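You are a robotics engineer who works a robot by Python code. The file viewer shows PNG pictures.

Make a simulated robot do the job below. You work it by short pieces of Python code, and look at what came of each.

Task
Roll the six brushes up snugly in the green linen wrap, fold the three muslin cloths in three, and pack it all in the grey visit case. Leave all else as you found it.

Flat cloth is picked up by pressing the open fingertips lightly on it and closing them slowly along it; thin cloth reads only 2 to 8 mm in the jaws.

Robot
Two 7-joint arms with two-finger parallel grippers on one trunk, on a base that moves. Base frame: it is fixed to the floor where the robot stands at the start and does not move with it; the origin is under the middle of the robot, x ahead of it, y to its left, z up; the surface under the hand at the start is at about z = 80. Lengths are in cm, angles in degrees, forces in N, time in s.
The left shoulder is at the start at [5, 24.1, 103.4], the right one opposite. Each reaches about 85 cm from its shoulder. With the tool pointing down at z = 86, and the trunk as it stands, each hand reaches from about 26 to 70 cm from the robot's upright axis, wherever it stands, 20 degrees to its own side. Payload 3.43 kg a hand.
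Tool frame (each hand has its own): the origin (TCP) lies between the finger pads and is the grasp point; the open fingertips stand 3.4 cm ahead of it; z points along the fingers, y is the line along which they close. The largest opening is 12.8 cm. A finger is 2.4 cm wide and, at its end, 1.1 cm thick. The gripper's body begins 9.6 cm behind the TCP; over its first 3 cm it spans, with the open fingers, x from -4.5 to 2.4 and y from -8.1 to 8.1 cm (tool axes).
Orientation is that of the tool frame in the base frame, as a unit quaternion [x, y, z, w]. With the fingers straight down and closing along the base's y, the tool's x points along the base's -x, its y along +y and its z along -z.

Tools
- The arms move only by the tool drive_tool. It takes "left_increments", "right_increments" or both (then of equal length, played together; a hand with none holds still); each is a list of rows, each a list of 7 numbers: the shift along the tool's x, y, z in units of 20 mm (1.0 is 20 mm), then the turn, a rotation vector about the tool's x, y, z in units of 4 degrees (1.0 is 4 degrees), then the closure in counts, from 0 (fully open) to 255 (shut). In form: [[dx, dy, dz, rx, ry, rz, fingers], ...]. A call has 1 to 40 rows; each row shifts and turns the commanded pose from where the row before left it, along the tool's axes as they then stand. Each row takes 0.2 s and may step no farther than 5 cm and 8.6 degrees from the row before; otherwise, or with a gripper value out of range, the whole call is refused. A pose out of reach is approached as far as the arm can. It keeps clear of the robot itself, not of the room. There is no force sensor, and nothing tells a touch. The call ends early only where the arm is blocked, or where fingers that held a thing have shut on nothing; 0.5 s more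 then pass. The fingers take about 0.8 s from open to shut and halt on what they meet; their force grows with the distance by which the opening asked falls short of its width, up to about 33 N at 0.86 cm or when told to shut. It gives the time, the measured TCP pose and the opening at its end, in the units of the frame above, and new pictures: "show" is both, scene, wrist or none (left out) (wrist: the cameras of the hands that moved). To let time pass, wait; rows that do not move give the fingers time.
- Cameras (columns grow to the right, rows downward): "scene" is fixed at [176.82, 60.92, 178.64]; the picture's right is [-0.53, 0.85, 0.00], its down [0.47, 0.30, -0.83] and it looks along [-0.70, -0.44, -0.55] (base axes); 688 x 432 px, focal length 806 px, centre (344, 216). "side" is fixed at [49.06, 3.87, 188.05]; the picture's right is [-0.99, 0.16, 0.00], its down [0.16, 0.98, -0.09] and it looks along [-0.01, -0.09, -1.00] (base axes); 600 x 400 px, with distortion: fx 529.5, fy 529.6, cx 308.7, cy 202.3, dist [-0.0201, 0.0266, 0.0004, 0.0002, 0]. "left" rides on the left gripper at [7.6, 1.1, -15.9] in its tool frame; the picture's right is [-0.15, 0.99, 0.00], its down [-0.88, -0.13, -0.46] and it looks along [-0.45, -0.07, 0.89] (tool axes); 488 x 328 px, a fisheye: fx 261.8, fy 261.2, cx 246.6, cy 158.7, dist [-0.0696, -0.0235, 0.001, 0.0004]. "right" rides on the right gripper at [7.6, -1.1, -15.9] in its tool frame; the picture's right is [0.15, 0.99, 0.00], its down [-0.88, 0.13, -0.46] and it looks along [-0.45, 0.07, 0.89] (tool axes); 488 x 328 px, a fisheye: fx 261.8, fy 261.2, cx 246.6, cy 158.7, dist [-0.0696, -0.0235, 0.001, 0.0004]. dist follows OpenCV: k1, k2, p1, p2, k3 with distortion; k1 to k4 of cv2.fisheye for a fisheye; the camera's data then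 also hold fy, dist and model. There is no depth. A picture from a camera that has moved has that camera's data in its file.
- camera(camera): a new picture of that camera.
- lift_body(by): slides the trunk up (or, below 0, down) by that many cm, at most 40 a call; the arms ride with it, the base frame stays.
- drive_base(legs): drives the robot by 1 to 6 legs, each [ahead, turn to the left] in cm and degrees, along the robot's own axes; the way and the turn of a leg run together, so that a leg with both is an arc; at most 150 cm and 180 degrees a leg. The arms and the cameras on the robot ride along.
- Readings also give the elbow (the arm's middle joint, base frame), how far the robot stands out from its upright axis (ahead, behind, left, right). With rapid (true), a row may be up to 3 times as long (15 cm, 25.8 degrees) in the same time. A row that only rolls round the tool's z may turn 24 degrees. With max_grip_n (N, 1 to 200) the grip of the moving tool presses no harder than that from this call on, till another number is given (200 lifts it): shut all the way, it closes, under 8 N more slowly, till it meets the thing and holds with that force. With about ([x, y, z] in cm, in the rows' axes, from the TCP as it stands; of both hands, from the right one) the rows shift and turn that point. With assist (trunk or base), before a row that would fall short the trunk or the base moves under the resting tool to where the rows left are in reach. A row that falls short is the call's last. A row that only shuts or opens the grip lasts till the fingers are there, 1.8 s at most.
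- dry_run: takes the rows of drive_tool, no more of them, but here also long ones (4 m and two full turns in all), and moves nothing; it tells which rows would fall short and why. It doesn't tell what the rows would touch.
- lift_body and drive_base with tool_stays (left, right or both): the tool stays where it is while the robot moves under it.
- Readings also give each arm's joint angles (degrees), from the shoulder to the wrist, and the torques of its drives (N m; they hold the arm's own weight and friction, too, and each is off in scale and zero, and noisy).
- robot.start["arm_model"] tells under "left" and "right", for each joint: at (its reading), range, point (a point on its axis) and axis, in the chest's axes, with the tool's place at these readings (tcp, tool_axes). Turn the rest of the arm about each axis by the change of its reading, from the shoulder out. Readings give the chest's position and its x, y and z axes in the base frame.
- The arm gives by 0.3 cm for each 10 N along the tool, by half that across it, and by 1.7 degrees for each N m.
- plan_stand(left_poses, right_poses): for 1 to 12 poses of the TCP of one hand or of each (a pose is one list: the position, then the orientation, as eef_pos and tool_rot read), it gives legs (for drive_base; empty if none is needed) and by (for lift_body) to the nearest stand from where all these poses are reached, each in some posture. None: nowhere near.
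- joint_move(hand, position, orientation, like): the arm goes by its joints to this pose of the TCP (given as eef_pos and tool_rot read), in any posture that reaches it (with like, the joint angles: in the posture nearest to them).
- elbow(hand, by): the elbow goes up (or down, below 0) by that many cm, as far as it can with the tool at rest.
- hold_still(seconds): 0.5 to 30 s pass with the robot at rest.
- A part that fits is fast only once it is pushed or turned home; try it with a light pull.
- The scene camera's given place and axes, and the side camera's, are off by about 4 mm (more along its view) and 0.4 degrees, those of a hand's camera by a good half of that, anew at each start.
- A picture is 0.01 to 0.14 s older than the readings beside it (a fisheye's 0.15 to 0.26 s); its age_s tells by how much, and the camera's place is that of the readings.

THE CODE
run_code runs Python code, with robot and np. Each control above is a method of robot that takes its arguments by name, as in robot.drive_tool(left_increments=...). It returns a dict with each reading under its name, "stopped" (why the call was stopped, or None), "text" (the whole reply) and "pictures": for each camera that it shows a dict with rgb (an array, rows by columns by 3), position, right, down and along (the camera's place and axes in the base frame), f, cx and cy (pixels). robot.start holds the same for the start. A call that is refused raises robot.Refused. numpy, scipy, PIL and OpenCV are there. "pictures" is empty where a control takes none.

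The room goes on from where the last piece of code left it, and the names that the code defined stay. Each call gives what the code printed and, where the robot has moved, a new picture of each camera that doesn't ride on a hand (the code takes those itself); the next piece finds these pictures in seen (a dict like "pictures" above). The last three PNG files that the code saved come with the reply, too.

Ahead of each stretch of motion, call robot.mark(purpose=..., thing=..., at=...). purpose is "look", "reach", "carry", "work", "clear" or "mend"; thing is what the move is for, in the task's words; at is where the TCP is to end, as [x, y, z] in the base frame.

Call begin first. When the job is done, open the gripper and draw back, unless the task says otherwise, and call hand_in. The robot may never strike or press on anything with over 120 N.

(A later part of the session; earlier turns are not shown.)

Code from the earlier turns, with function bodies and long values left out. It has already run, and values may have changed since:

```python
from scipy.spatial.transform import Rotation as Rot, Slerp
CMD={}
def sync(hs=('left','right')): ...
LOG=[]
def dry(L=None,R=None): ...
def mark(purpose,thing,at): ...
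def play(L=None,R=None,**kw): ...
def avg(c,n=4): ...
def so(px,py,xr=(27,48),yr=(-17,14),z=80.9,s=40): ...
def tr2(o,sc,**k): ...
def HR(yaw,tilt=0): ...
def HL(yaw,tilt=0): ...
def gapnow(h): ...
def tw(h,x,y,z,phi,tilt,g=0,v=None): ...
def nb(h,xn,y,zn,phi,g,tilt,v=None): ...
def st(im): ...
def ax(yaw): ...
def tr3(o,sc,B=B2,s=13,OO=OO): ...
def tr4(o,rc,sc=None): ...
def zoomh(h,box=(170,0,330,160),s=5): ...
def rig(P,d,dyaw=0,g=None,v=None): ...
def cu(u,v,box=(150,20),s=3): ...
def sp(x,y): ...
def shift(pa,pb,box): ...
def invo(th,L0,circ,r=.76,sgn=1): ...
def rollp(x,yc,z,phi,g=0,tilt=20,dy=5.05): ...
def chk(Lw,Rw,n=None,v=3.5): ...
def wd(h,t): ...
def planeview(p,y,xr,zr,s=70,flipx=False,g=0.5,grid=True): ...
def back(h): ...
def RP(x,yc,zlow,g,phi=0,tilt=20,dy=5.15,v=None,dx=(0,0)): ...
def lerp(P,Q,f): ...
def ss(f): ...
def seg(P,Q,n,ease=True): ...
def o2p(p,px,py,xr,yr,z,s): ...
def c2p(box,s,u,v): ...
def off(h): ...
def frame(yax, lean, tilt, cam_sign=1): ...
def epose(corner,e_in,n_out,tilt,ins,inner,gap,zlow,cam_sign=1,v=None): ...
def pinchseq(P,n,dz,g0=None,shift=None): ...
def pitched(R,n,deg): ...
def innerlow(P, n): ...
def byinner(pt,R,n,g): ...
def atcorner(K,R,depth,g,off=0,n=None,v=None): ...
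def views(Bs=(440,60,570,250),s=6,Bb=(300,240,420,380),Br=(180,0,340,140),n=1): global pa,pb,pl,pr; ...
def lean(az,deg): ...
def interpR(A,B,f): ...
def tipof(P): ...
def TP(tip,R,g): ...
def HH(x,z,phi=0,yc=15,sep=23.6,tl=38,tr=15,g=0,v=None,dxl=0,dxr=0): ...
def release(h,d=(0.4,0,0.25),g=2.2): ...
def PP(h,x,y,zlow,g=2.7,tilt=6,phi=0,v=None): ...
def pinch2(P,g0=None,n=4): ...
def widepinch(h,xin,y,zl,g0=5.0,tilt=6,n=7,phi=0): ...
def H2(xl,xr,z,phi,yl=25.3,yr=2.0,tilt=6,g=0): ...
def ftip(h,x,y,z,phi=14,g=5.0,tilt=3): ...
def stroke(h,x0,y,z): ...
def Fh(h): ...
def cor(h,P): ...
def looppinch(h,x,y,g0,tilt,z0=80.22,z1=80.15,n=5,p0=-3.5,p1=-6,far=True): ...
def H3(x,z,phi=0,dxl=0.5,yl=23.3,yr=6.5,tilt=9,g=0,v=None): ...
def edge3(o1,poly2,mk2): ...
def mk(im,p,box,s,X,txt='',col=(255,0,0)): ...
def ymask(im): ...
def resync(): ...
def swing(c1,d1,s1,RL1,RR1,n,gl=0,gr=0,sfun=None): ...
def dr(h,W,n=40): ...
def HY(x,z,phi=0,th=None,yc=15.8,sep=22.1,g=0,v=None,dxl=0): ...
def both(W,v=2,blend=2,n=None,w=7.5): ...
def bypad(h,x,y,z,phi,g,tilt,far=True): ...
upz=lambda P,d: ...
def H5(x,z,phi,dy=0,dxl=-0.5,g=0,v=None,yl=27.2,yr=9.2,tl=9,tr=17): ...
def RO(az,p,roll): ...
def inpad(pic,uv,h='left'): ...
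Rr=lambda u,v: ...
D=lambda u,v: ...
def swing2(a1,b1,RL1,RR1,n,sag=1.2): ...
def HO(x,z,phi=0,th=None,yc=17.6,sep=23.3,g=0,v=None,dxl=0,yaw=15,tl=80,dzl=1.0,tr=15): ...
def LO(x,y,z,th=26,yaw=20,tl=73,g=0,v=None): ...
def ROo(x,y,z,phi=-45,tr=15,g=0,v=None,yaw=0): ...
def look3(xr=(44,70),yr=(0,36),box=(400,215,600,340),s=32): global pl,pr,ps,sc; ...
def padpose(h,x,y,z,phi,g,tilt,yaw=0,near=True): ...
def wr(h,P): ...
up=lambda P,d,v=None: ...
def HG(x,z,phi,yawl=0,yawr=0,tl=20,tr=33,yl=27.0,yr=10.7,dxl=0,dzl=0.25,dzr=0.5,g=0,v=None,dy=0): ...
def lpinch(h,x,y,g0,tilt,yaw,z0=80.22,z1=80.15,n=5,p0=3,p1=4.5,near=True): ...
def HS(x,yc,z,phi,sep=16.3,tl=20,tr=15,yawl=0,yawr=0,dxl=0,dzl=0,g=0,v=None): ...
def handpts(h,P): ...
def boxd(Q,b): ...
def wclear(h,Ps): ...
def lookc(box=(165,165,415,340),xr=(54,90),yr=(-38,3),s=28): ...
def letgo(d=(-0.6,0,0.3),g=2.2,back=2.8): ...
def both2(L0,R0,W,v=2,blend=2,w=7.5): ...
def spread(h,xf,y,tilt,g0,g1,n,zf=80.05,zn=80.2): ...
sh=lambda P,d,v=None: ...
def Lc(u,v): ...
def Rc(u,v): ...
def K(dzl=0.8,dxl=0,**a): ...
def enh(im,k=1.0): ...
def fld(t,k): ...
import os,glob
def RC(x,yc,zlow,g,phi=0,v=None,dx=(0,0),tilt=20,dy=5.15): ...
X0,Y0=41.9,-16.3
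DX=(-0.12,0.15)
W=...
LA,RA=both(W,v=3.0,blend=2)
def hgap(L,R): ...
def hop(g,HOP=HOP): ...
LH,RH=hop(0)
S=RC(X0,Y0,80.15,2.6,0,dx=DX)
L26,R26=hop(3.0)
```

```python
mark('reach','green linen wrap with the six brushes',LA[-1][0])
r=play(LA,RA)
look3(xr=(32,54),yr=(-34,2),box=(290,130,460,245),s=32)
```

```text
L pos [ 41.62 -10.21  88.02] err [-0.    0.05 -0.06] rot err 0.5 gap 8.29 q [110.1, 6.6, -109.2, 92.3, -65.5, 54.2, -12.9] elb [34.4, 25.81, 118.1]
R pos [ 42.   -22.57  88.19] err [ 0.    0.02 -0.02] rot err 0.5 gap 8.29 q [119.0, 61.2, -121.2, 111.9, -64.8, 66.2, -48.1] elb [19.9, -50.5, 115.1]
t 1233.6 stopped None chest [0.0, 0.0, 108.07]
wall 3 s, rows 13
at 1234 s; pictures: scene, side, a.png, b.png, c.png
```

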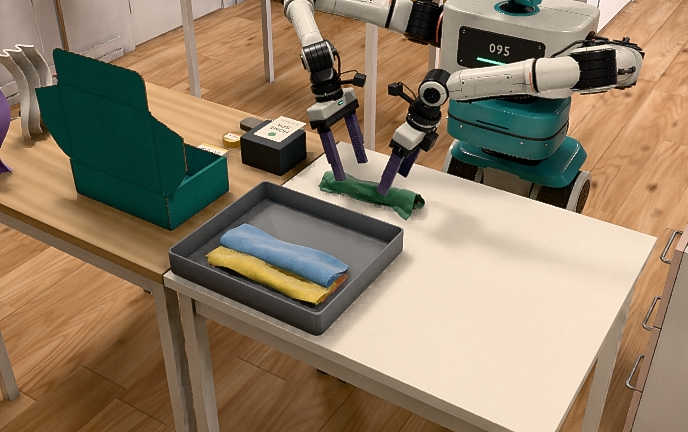

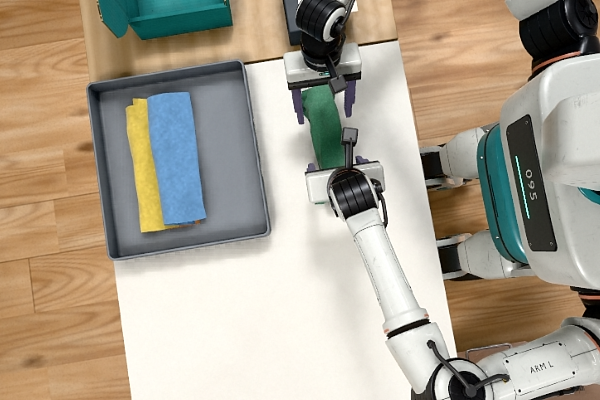

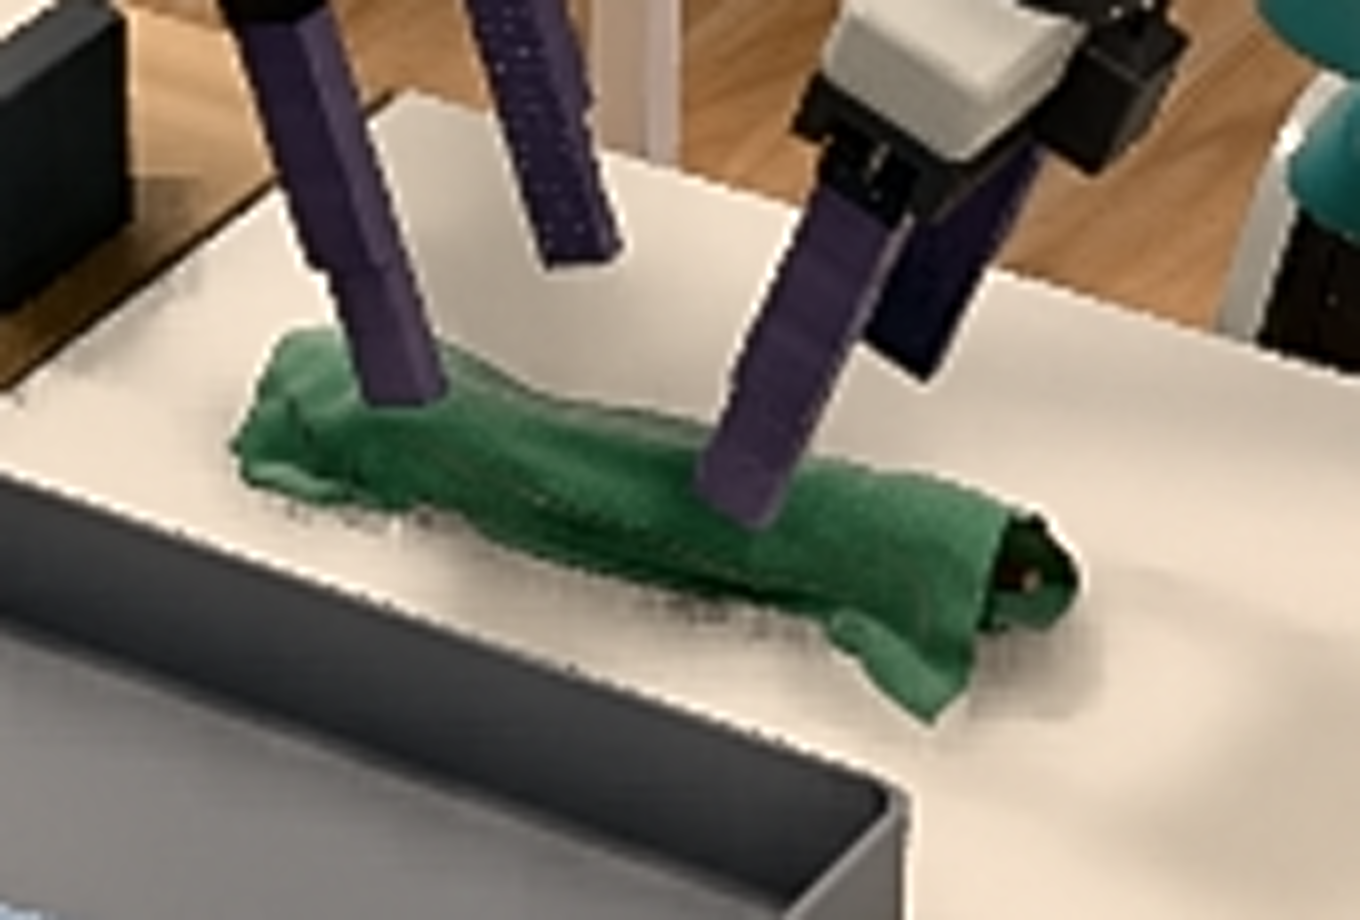

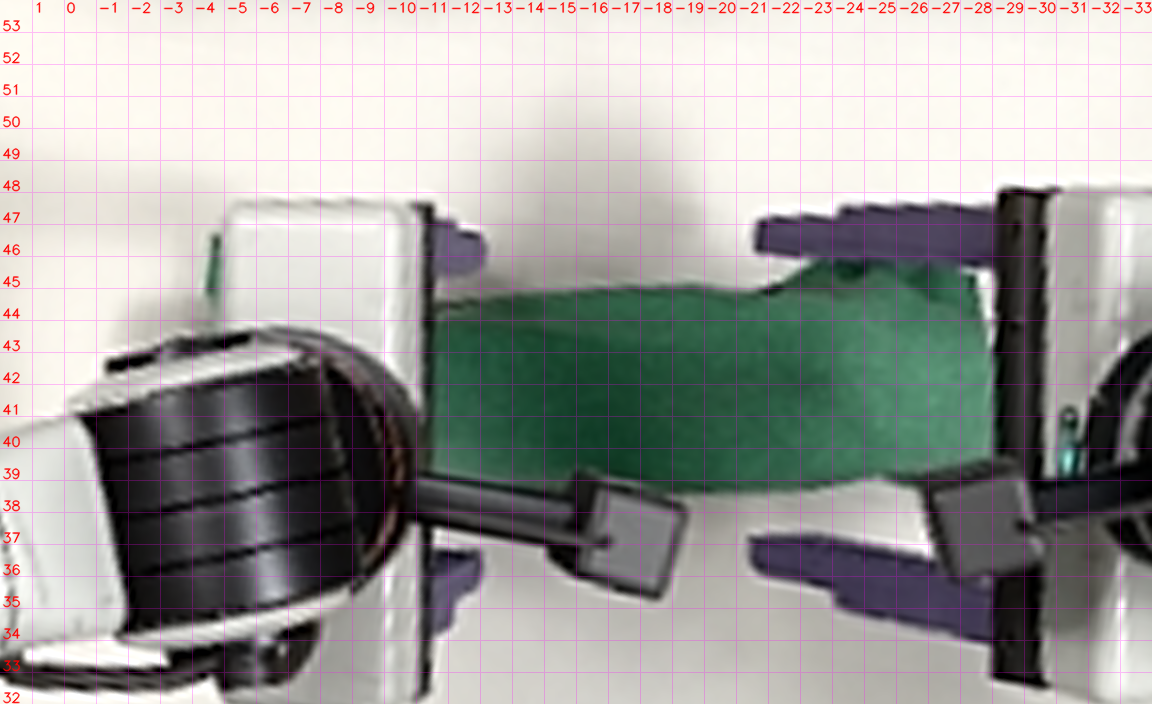

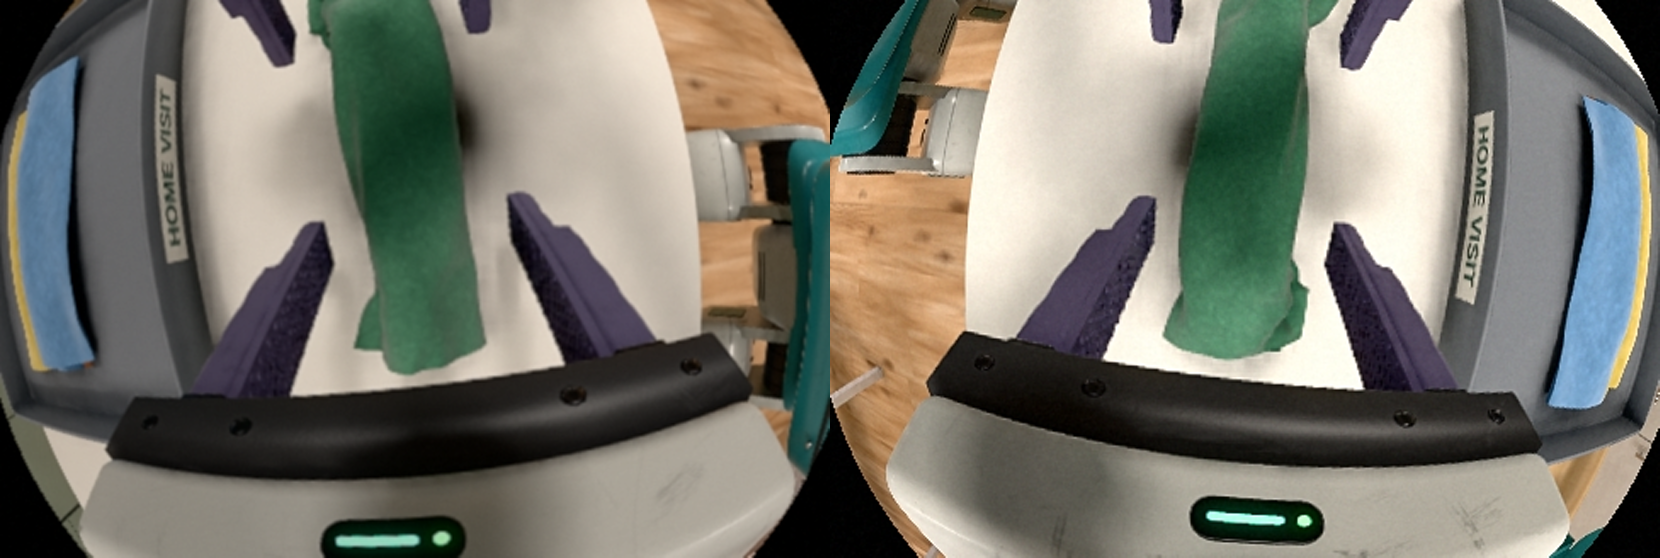

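```python
L,R=both([RC(X0,Y0,81.3,8.4,0,dx=DX),RC(X0,Y0,80.2,8.2,0,v=0.8,dx=DX)],v=1.6,blend=1)
for g in (7.4,6.6,5.9,5.3,4.8,4.3,3.8,3.8):
    a,b=RC(X0,Y0,80.17,g,0,dx=DX); L.append(a); R.append(b)
r=dry(L,R)
if 'every row' in r['text']:
    mark('reach','green linen wrap with the six brushes',L[-1][0])
    r=play(L,R,max_grip_n=12)
    look3(xr=(32,54),yr=(-34,2),box=(290,130,460,245),s=32)
```

```text
13 rows; every row is in reach
L pos [ 41.61 -10.25  83.74] err [-0.01  0.01 -0.01] rot err 0.5 gap 3.82 q [106.3, 5.5, -112.5, 92.3, -69.7, 49.9, -11.6] elb [35.0, 25.3, 116.0]
R pos [ 41.98 -22.55  83.85] err [-0.02  0.04 -0.03] rot err 0.5 gap 3.63 q [113.4, 61.0, -122.7, 112.0, -68.8, 60.8, -48.8] elb [20.6, -50.4, 113.6]
t 1243.4 stopped None chest [0.0, 0.0, 108.07]
wall 88 s, rows 13
at 1243 s; pictures: scene, side, a.png, b.png, c.png
```

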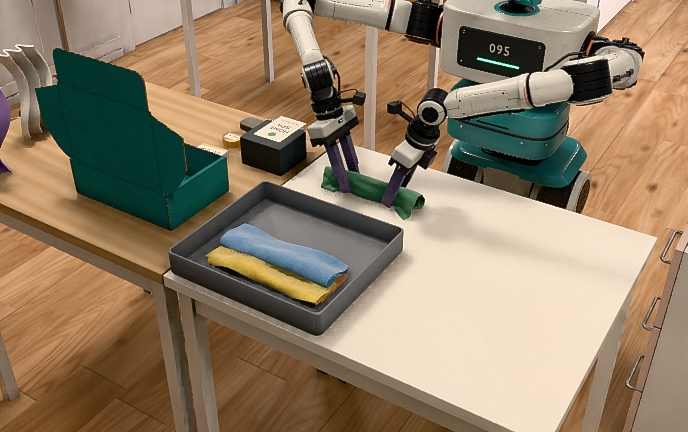

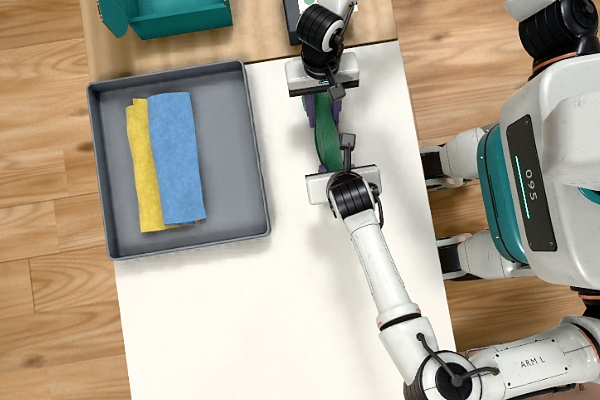

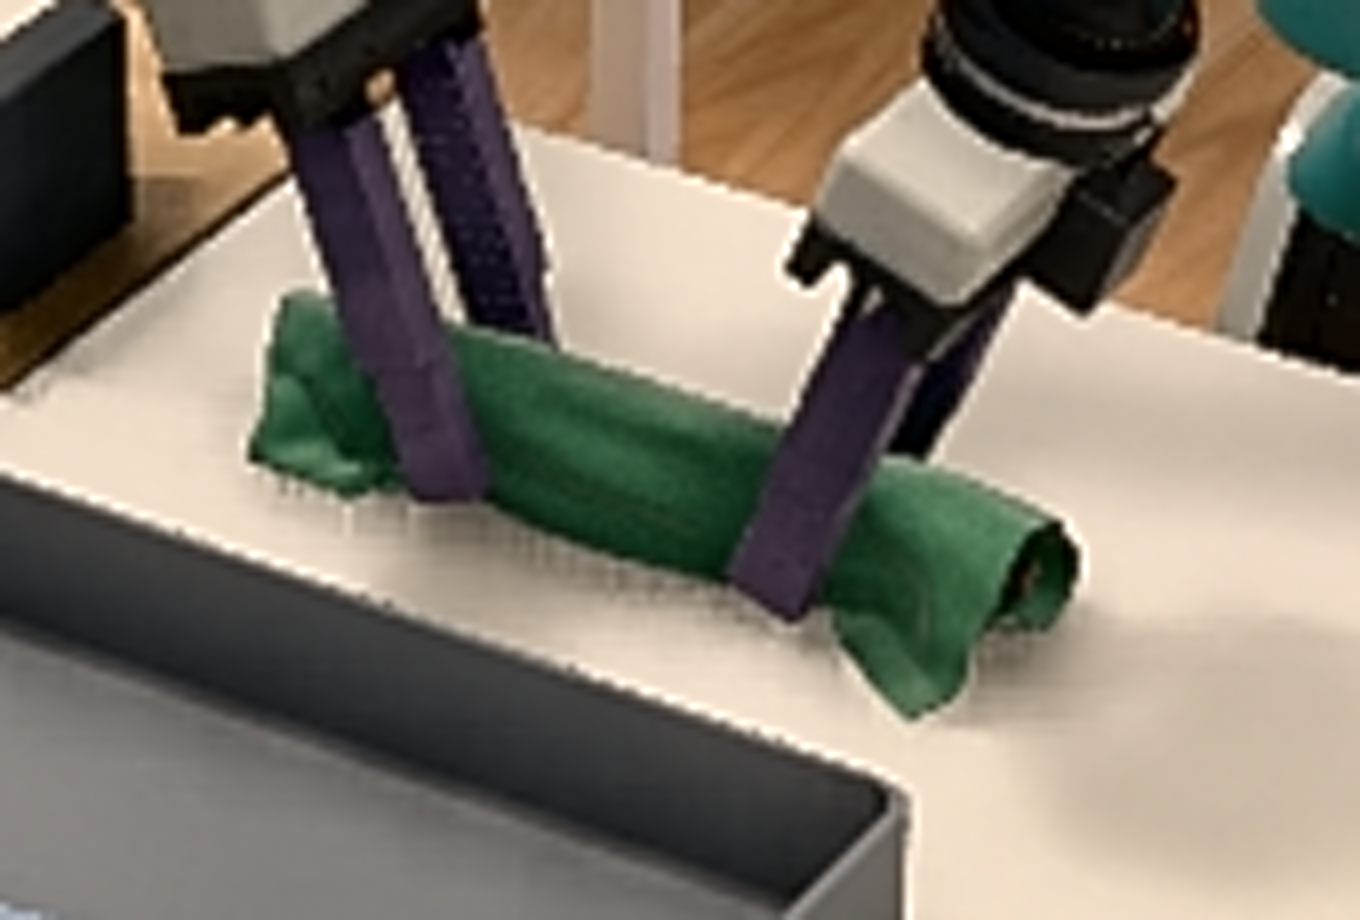

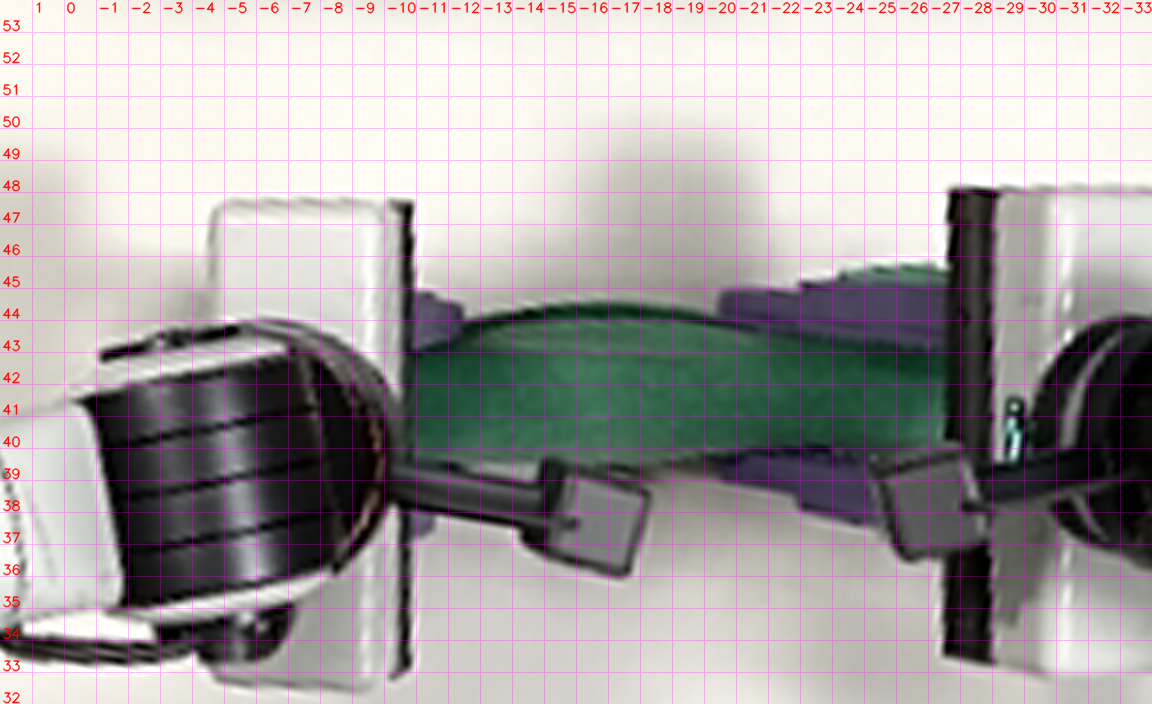

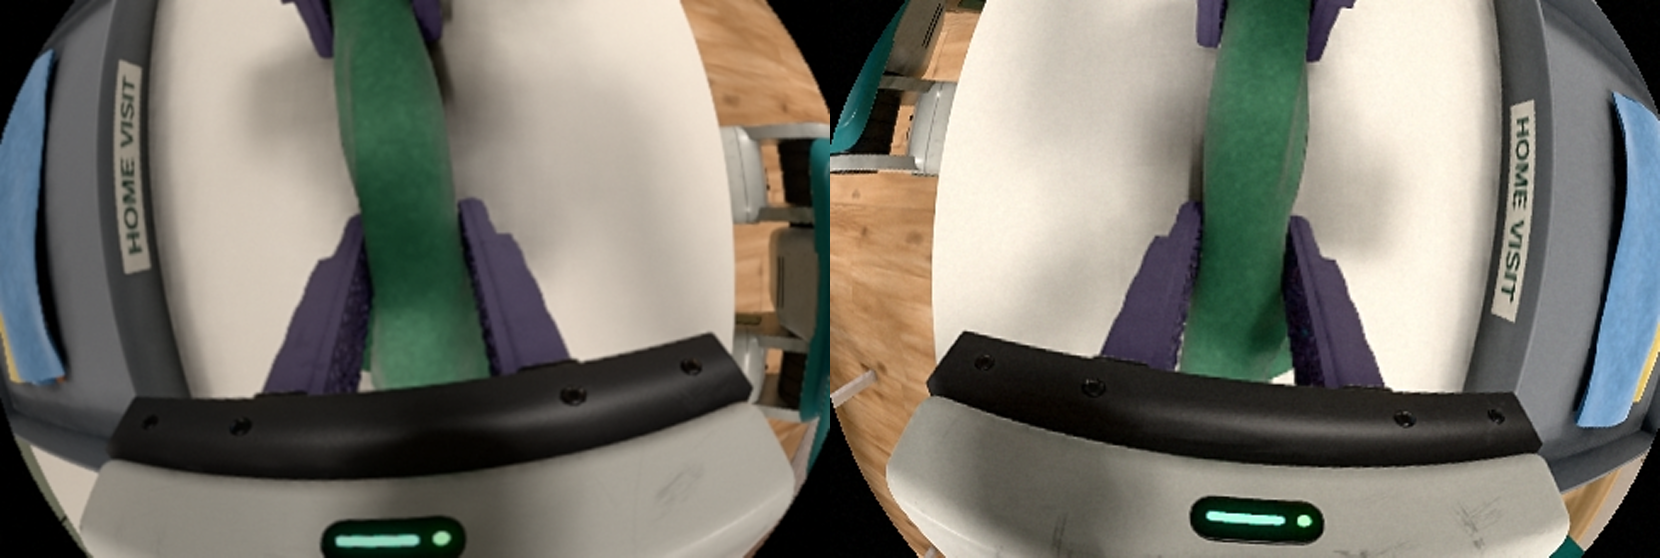

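```python
a,b=RC(X0,Y0,80.17,3.0,0,dx=DX)
mark('reach','green linen wrap with the six brushes',a[0])
r=play([(a[0],a[1],0)],[(b[0],b[1],0)],max_grip_n=12)
look3(xr=(32,54),yr=(-34,2),box=(290,130,460,245),s=32)
```

```text
L pos [ 41.66 -10.23  83.74] err [ 0.04  0.03 -0.01] rot err 0.3 gap 2.77 q [106.2, 5.8, -112.5, 92.5, -69.8, 49.6, -11.3] elb [35.0, 25.41, 116.0]
R pos [ 41.91 -22.54  83.93] err [-0.09  0.05  0.05] rot err 0.4 gap 2.81 q [113.4, 60.8, -122.5, 111.7, -68.4, 61.3, -49.1] elb [20.7, -50.4, 113.7]
t 1245.3 stopped None chest [-0.01, 0.01, 108.08]
wall 29 s, rows 1
at 1245 s; pictures: scene, side, a.png, b.png, c.png
```

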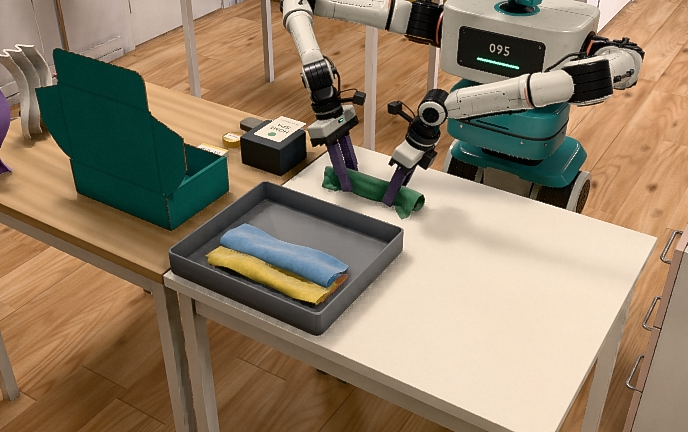

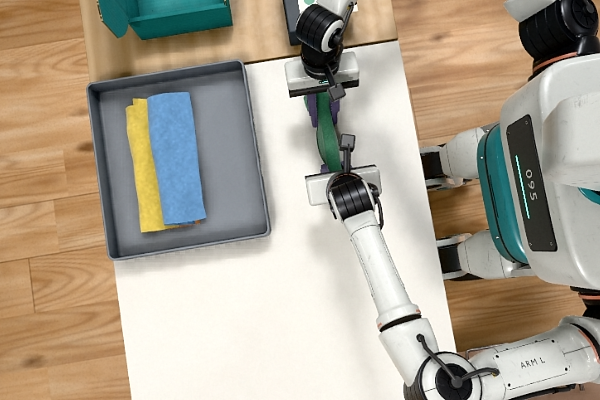

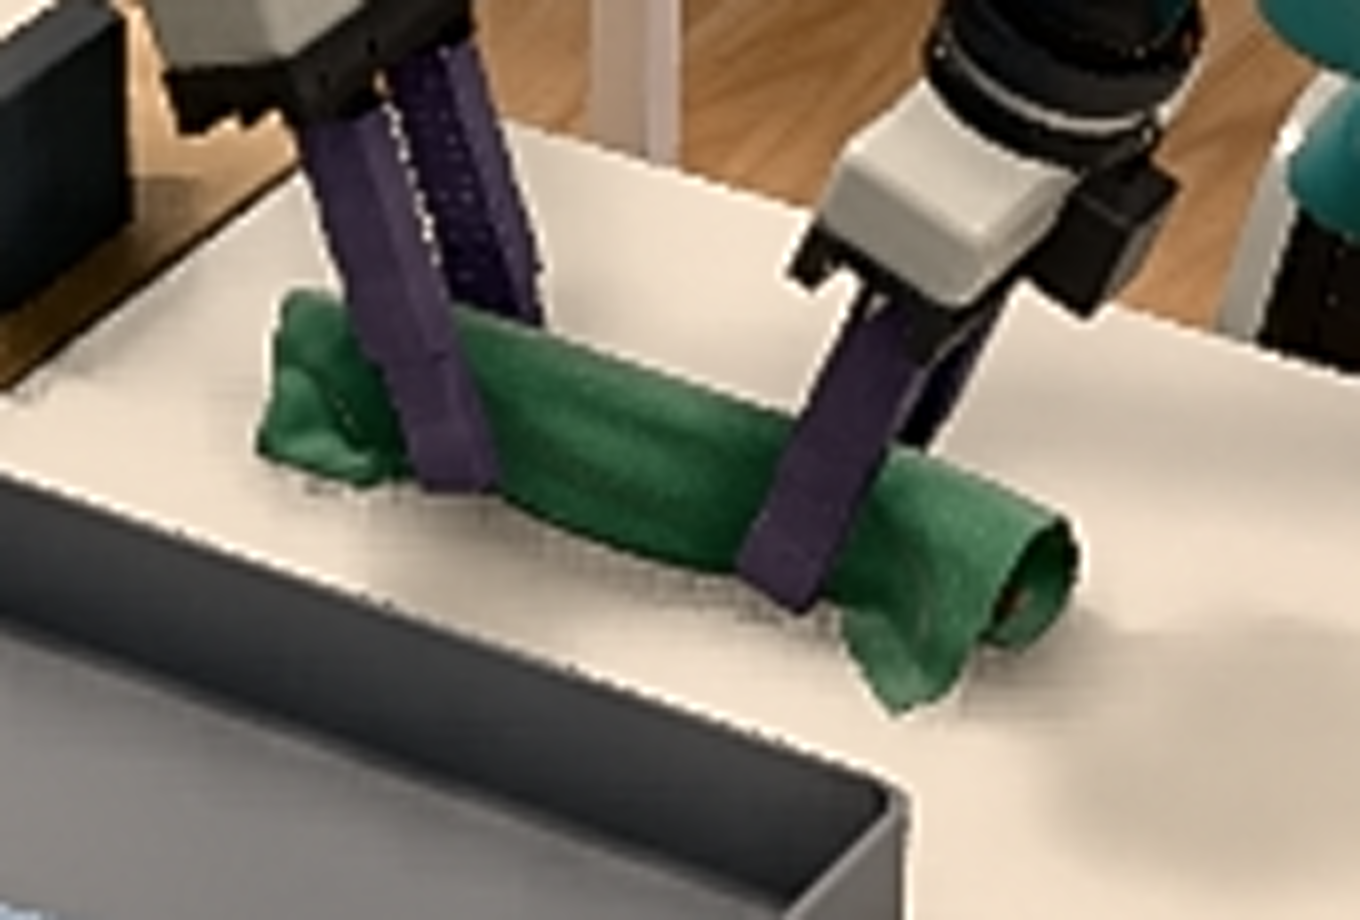

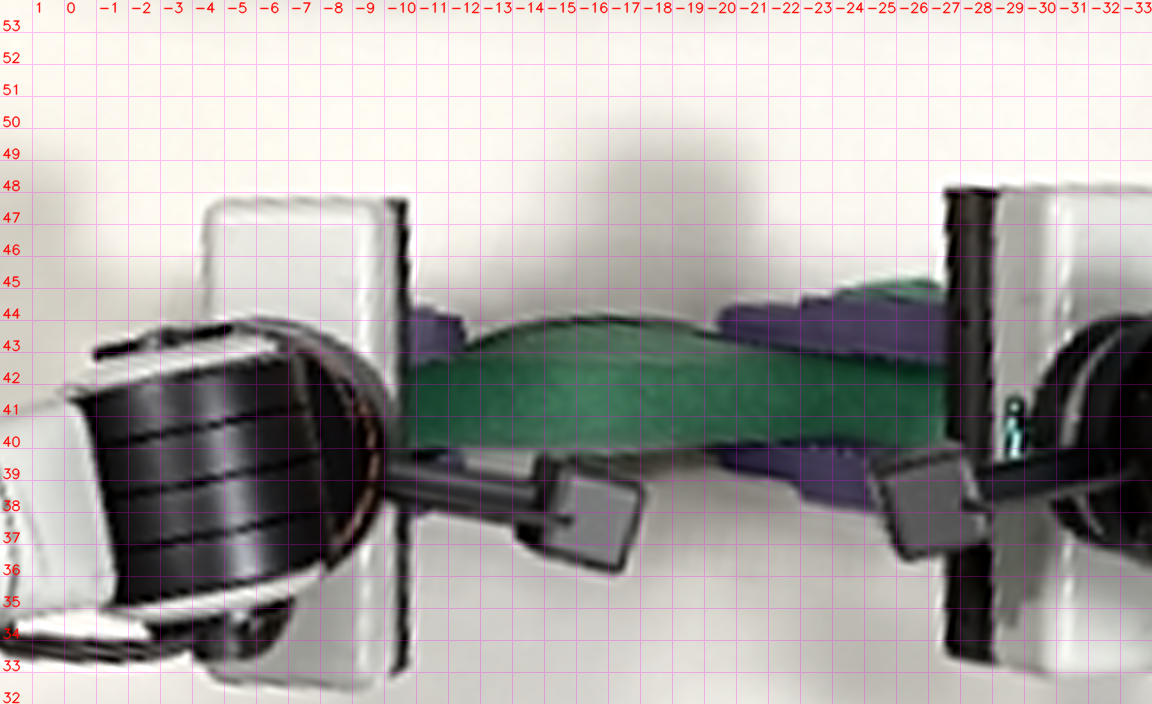

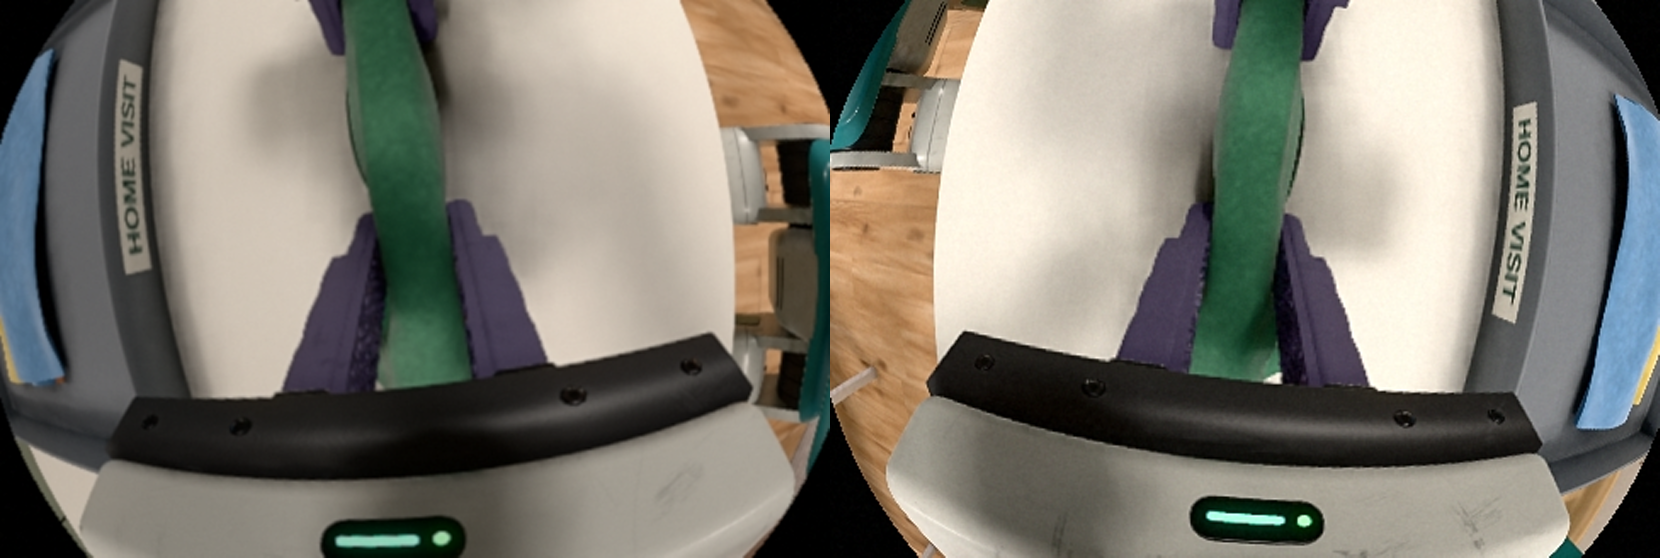

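```python
HOP=[(42.7,83.0,-0.5,0),(45.0,87.1,-2,0.1),(49.0,89.7,-4,0.3),(53.8,90.4,-6,0.55),(58.5,89.4,-8,0.8),(61.3,85.7,-10,1.0),(62.8,83.0,-11,1.0),(63.4,82.2,-11,1.0)]
LH,RH=hop(0,HOP)
print([round(float(np.linalg.norm(b[0]-a[0])),2) for a,b in zip([CMD['left']]+LH,LH)],[round(float(np.linalg.norm(b[0]-a[0])),2) for a,b in zip([CMD['right']]+RH,RH)])
r=dry(LH,RH)
if 'every row' in r['text']:
    mark('carry','green linen wrap with the six brushes',LH[-1][0])
    r=play(LH,RH,max_grip_n=12)
    look3(xr=(50,76),yr=(-36,2),box=(215,150,415,310),s=30)
```

```text
[2.96, 4.73, 4.75, 4.78, 4.71, 4.53, 3.04, 1.0] [2.95, 4.7, 4.7, 4.73, 4.66, 4.53, 3.04, 1.0]
8 rows; every row is in reach
L pos [62.6  -9.22 86.14] err [-0.03  0.04 -0.03] rot err 0.5 gap 2.62 q [95.8, -7.5, -106.7, 38.3, -65.2, 62.3, -50.3] elb [35.4, 18.2, 110.5]
R pos [ 62.7  -21.55  86.3 ] err [-0.04  0.04  0.  ] rot err 0.2 gap 2.71 q [103.1, 35.2, -115.1, 64.5, -57.3, 61.5, -72.0] elb [30.9, -40.5, 113.1]
t 1247.5 stopped None chest [0.0, 0.0, 107.98]
wall 38 s, rows 8
at 1248 s; pictures: scene, side, a.png, b.png, c.png
```

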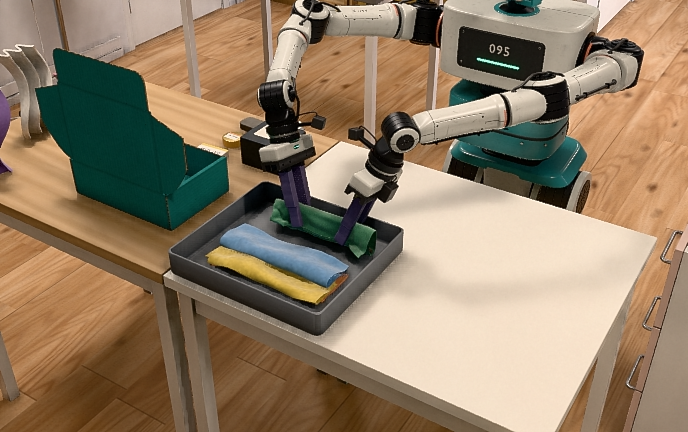

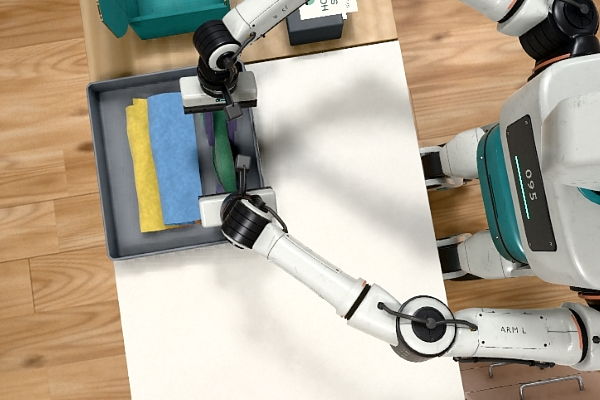

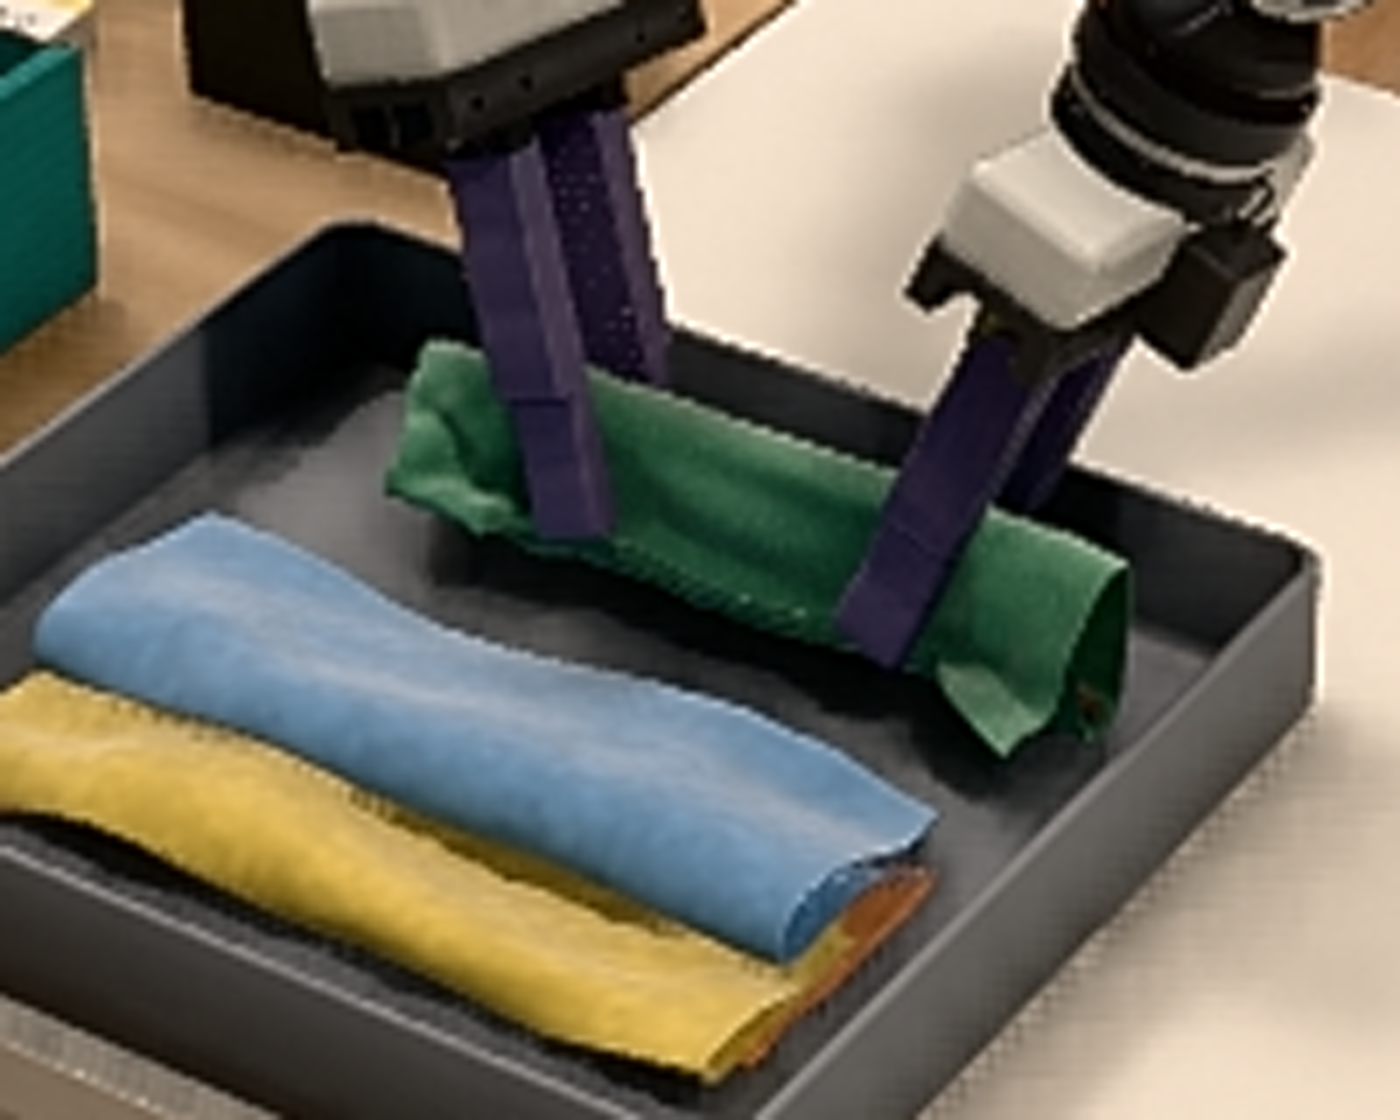

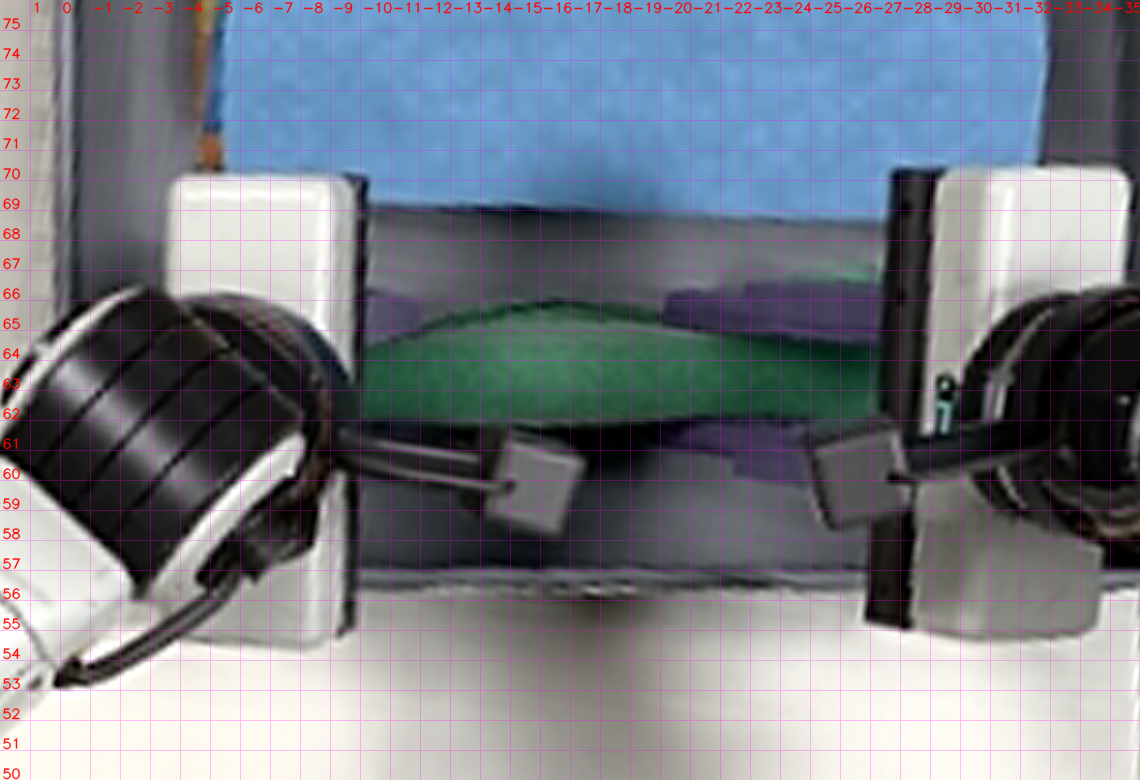

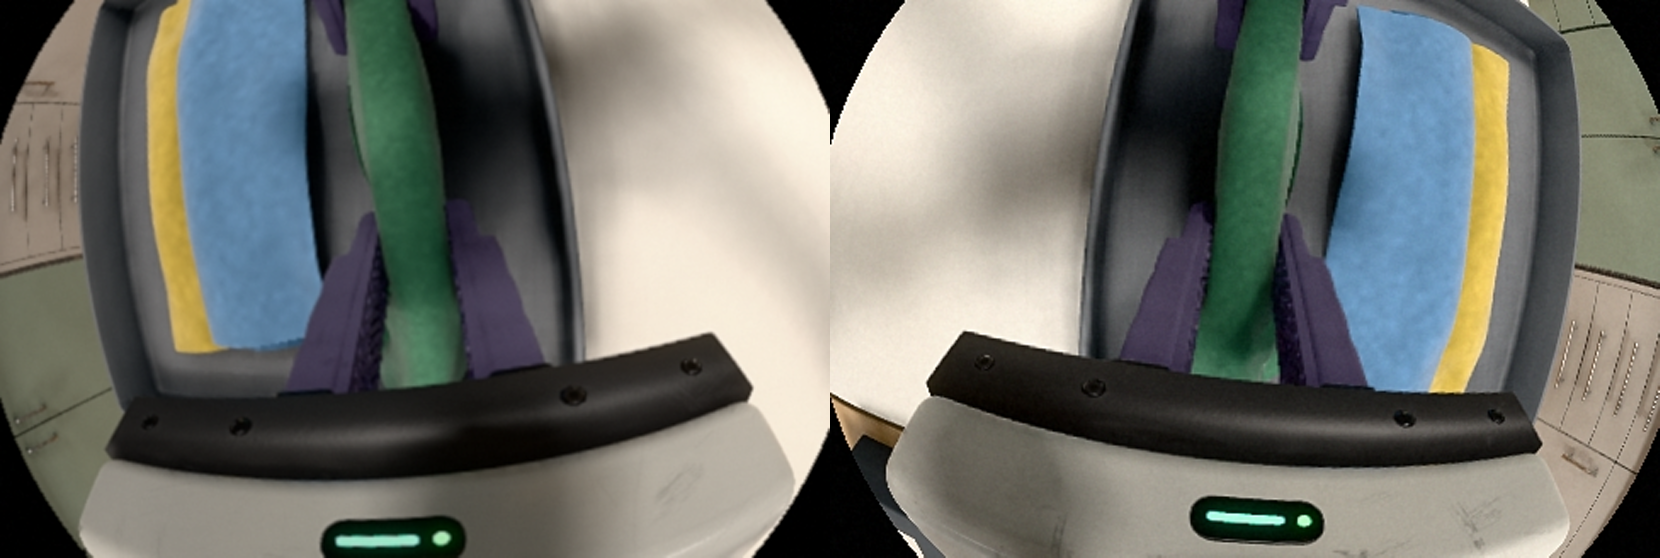

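```python
YR=Y0+1.0
L=[];R=[]
for x,z in [(63.45,81.7),(63.5,81.25),(63.5,81.0)]:
    a,b=RC(x,YR,z,2.6,-11); L.append((a[0],a[1],0)); R.append((b[0],b[1],0))
for i,g in enumerate([3.1,3.5,3.9,4.3,4.7,5.1,5.5,5.5]):
    a,b=RC(63.5+0.03*i,YR,80.95,g,-11); L.append(a); R.append(b)
print(wclear('left',L),wclear('right',R),max(wr('left',P) for P in L))
r=dry(L,R)
if 'every row' in r['text']:
    mark('carry','green linen wrap with the six brushes',L[-1][0])
    r=play(L,R,max_grip_n=12)
    look3(xr=(50,76),yr=(-36,2),box=(215,150,415,310),s=30)
```

```text
(np.float64(1.84), 9, np.float64(80.93)) (np.float64(1.84), 9, np.float64(80.93)) 59.4
11 rows; every row is in reach
L pos [62.96 -9.33 85.16] err [ 0.02 -0.07 -0.03] rot err 0.3 gap 5.5 q [94.1, -9.3, -106.4, 34.0, -65.0, 63.1, -52.6] elb [35.2, 17.2, 109.6]
R pos [ 63.01 -21.64  85.32] err [-0.04 -0.05 -0.  ] rot err 0.3 gap 5.48 q [101.7, 34.7, -114.9, 63.2, -57.4, 61.1, -72.9] elb [31.2, -40.3, 112.5]
t 1251.1 stopped None chest [0.0, -0.01, 107.98]
wall 48 s, rows 11
at 1251 s; pictures: scene, side, a.png, b.png, c.png
```

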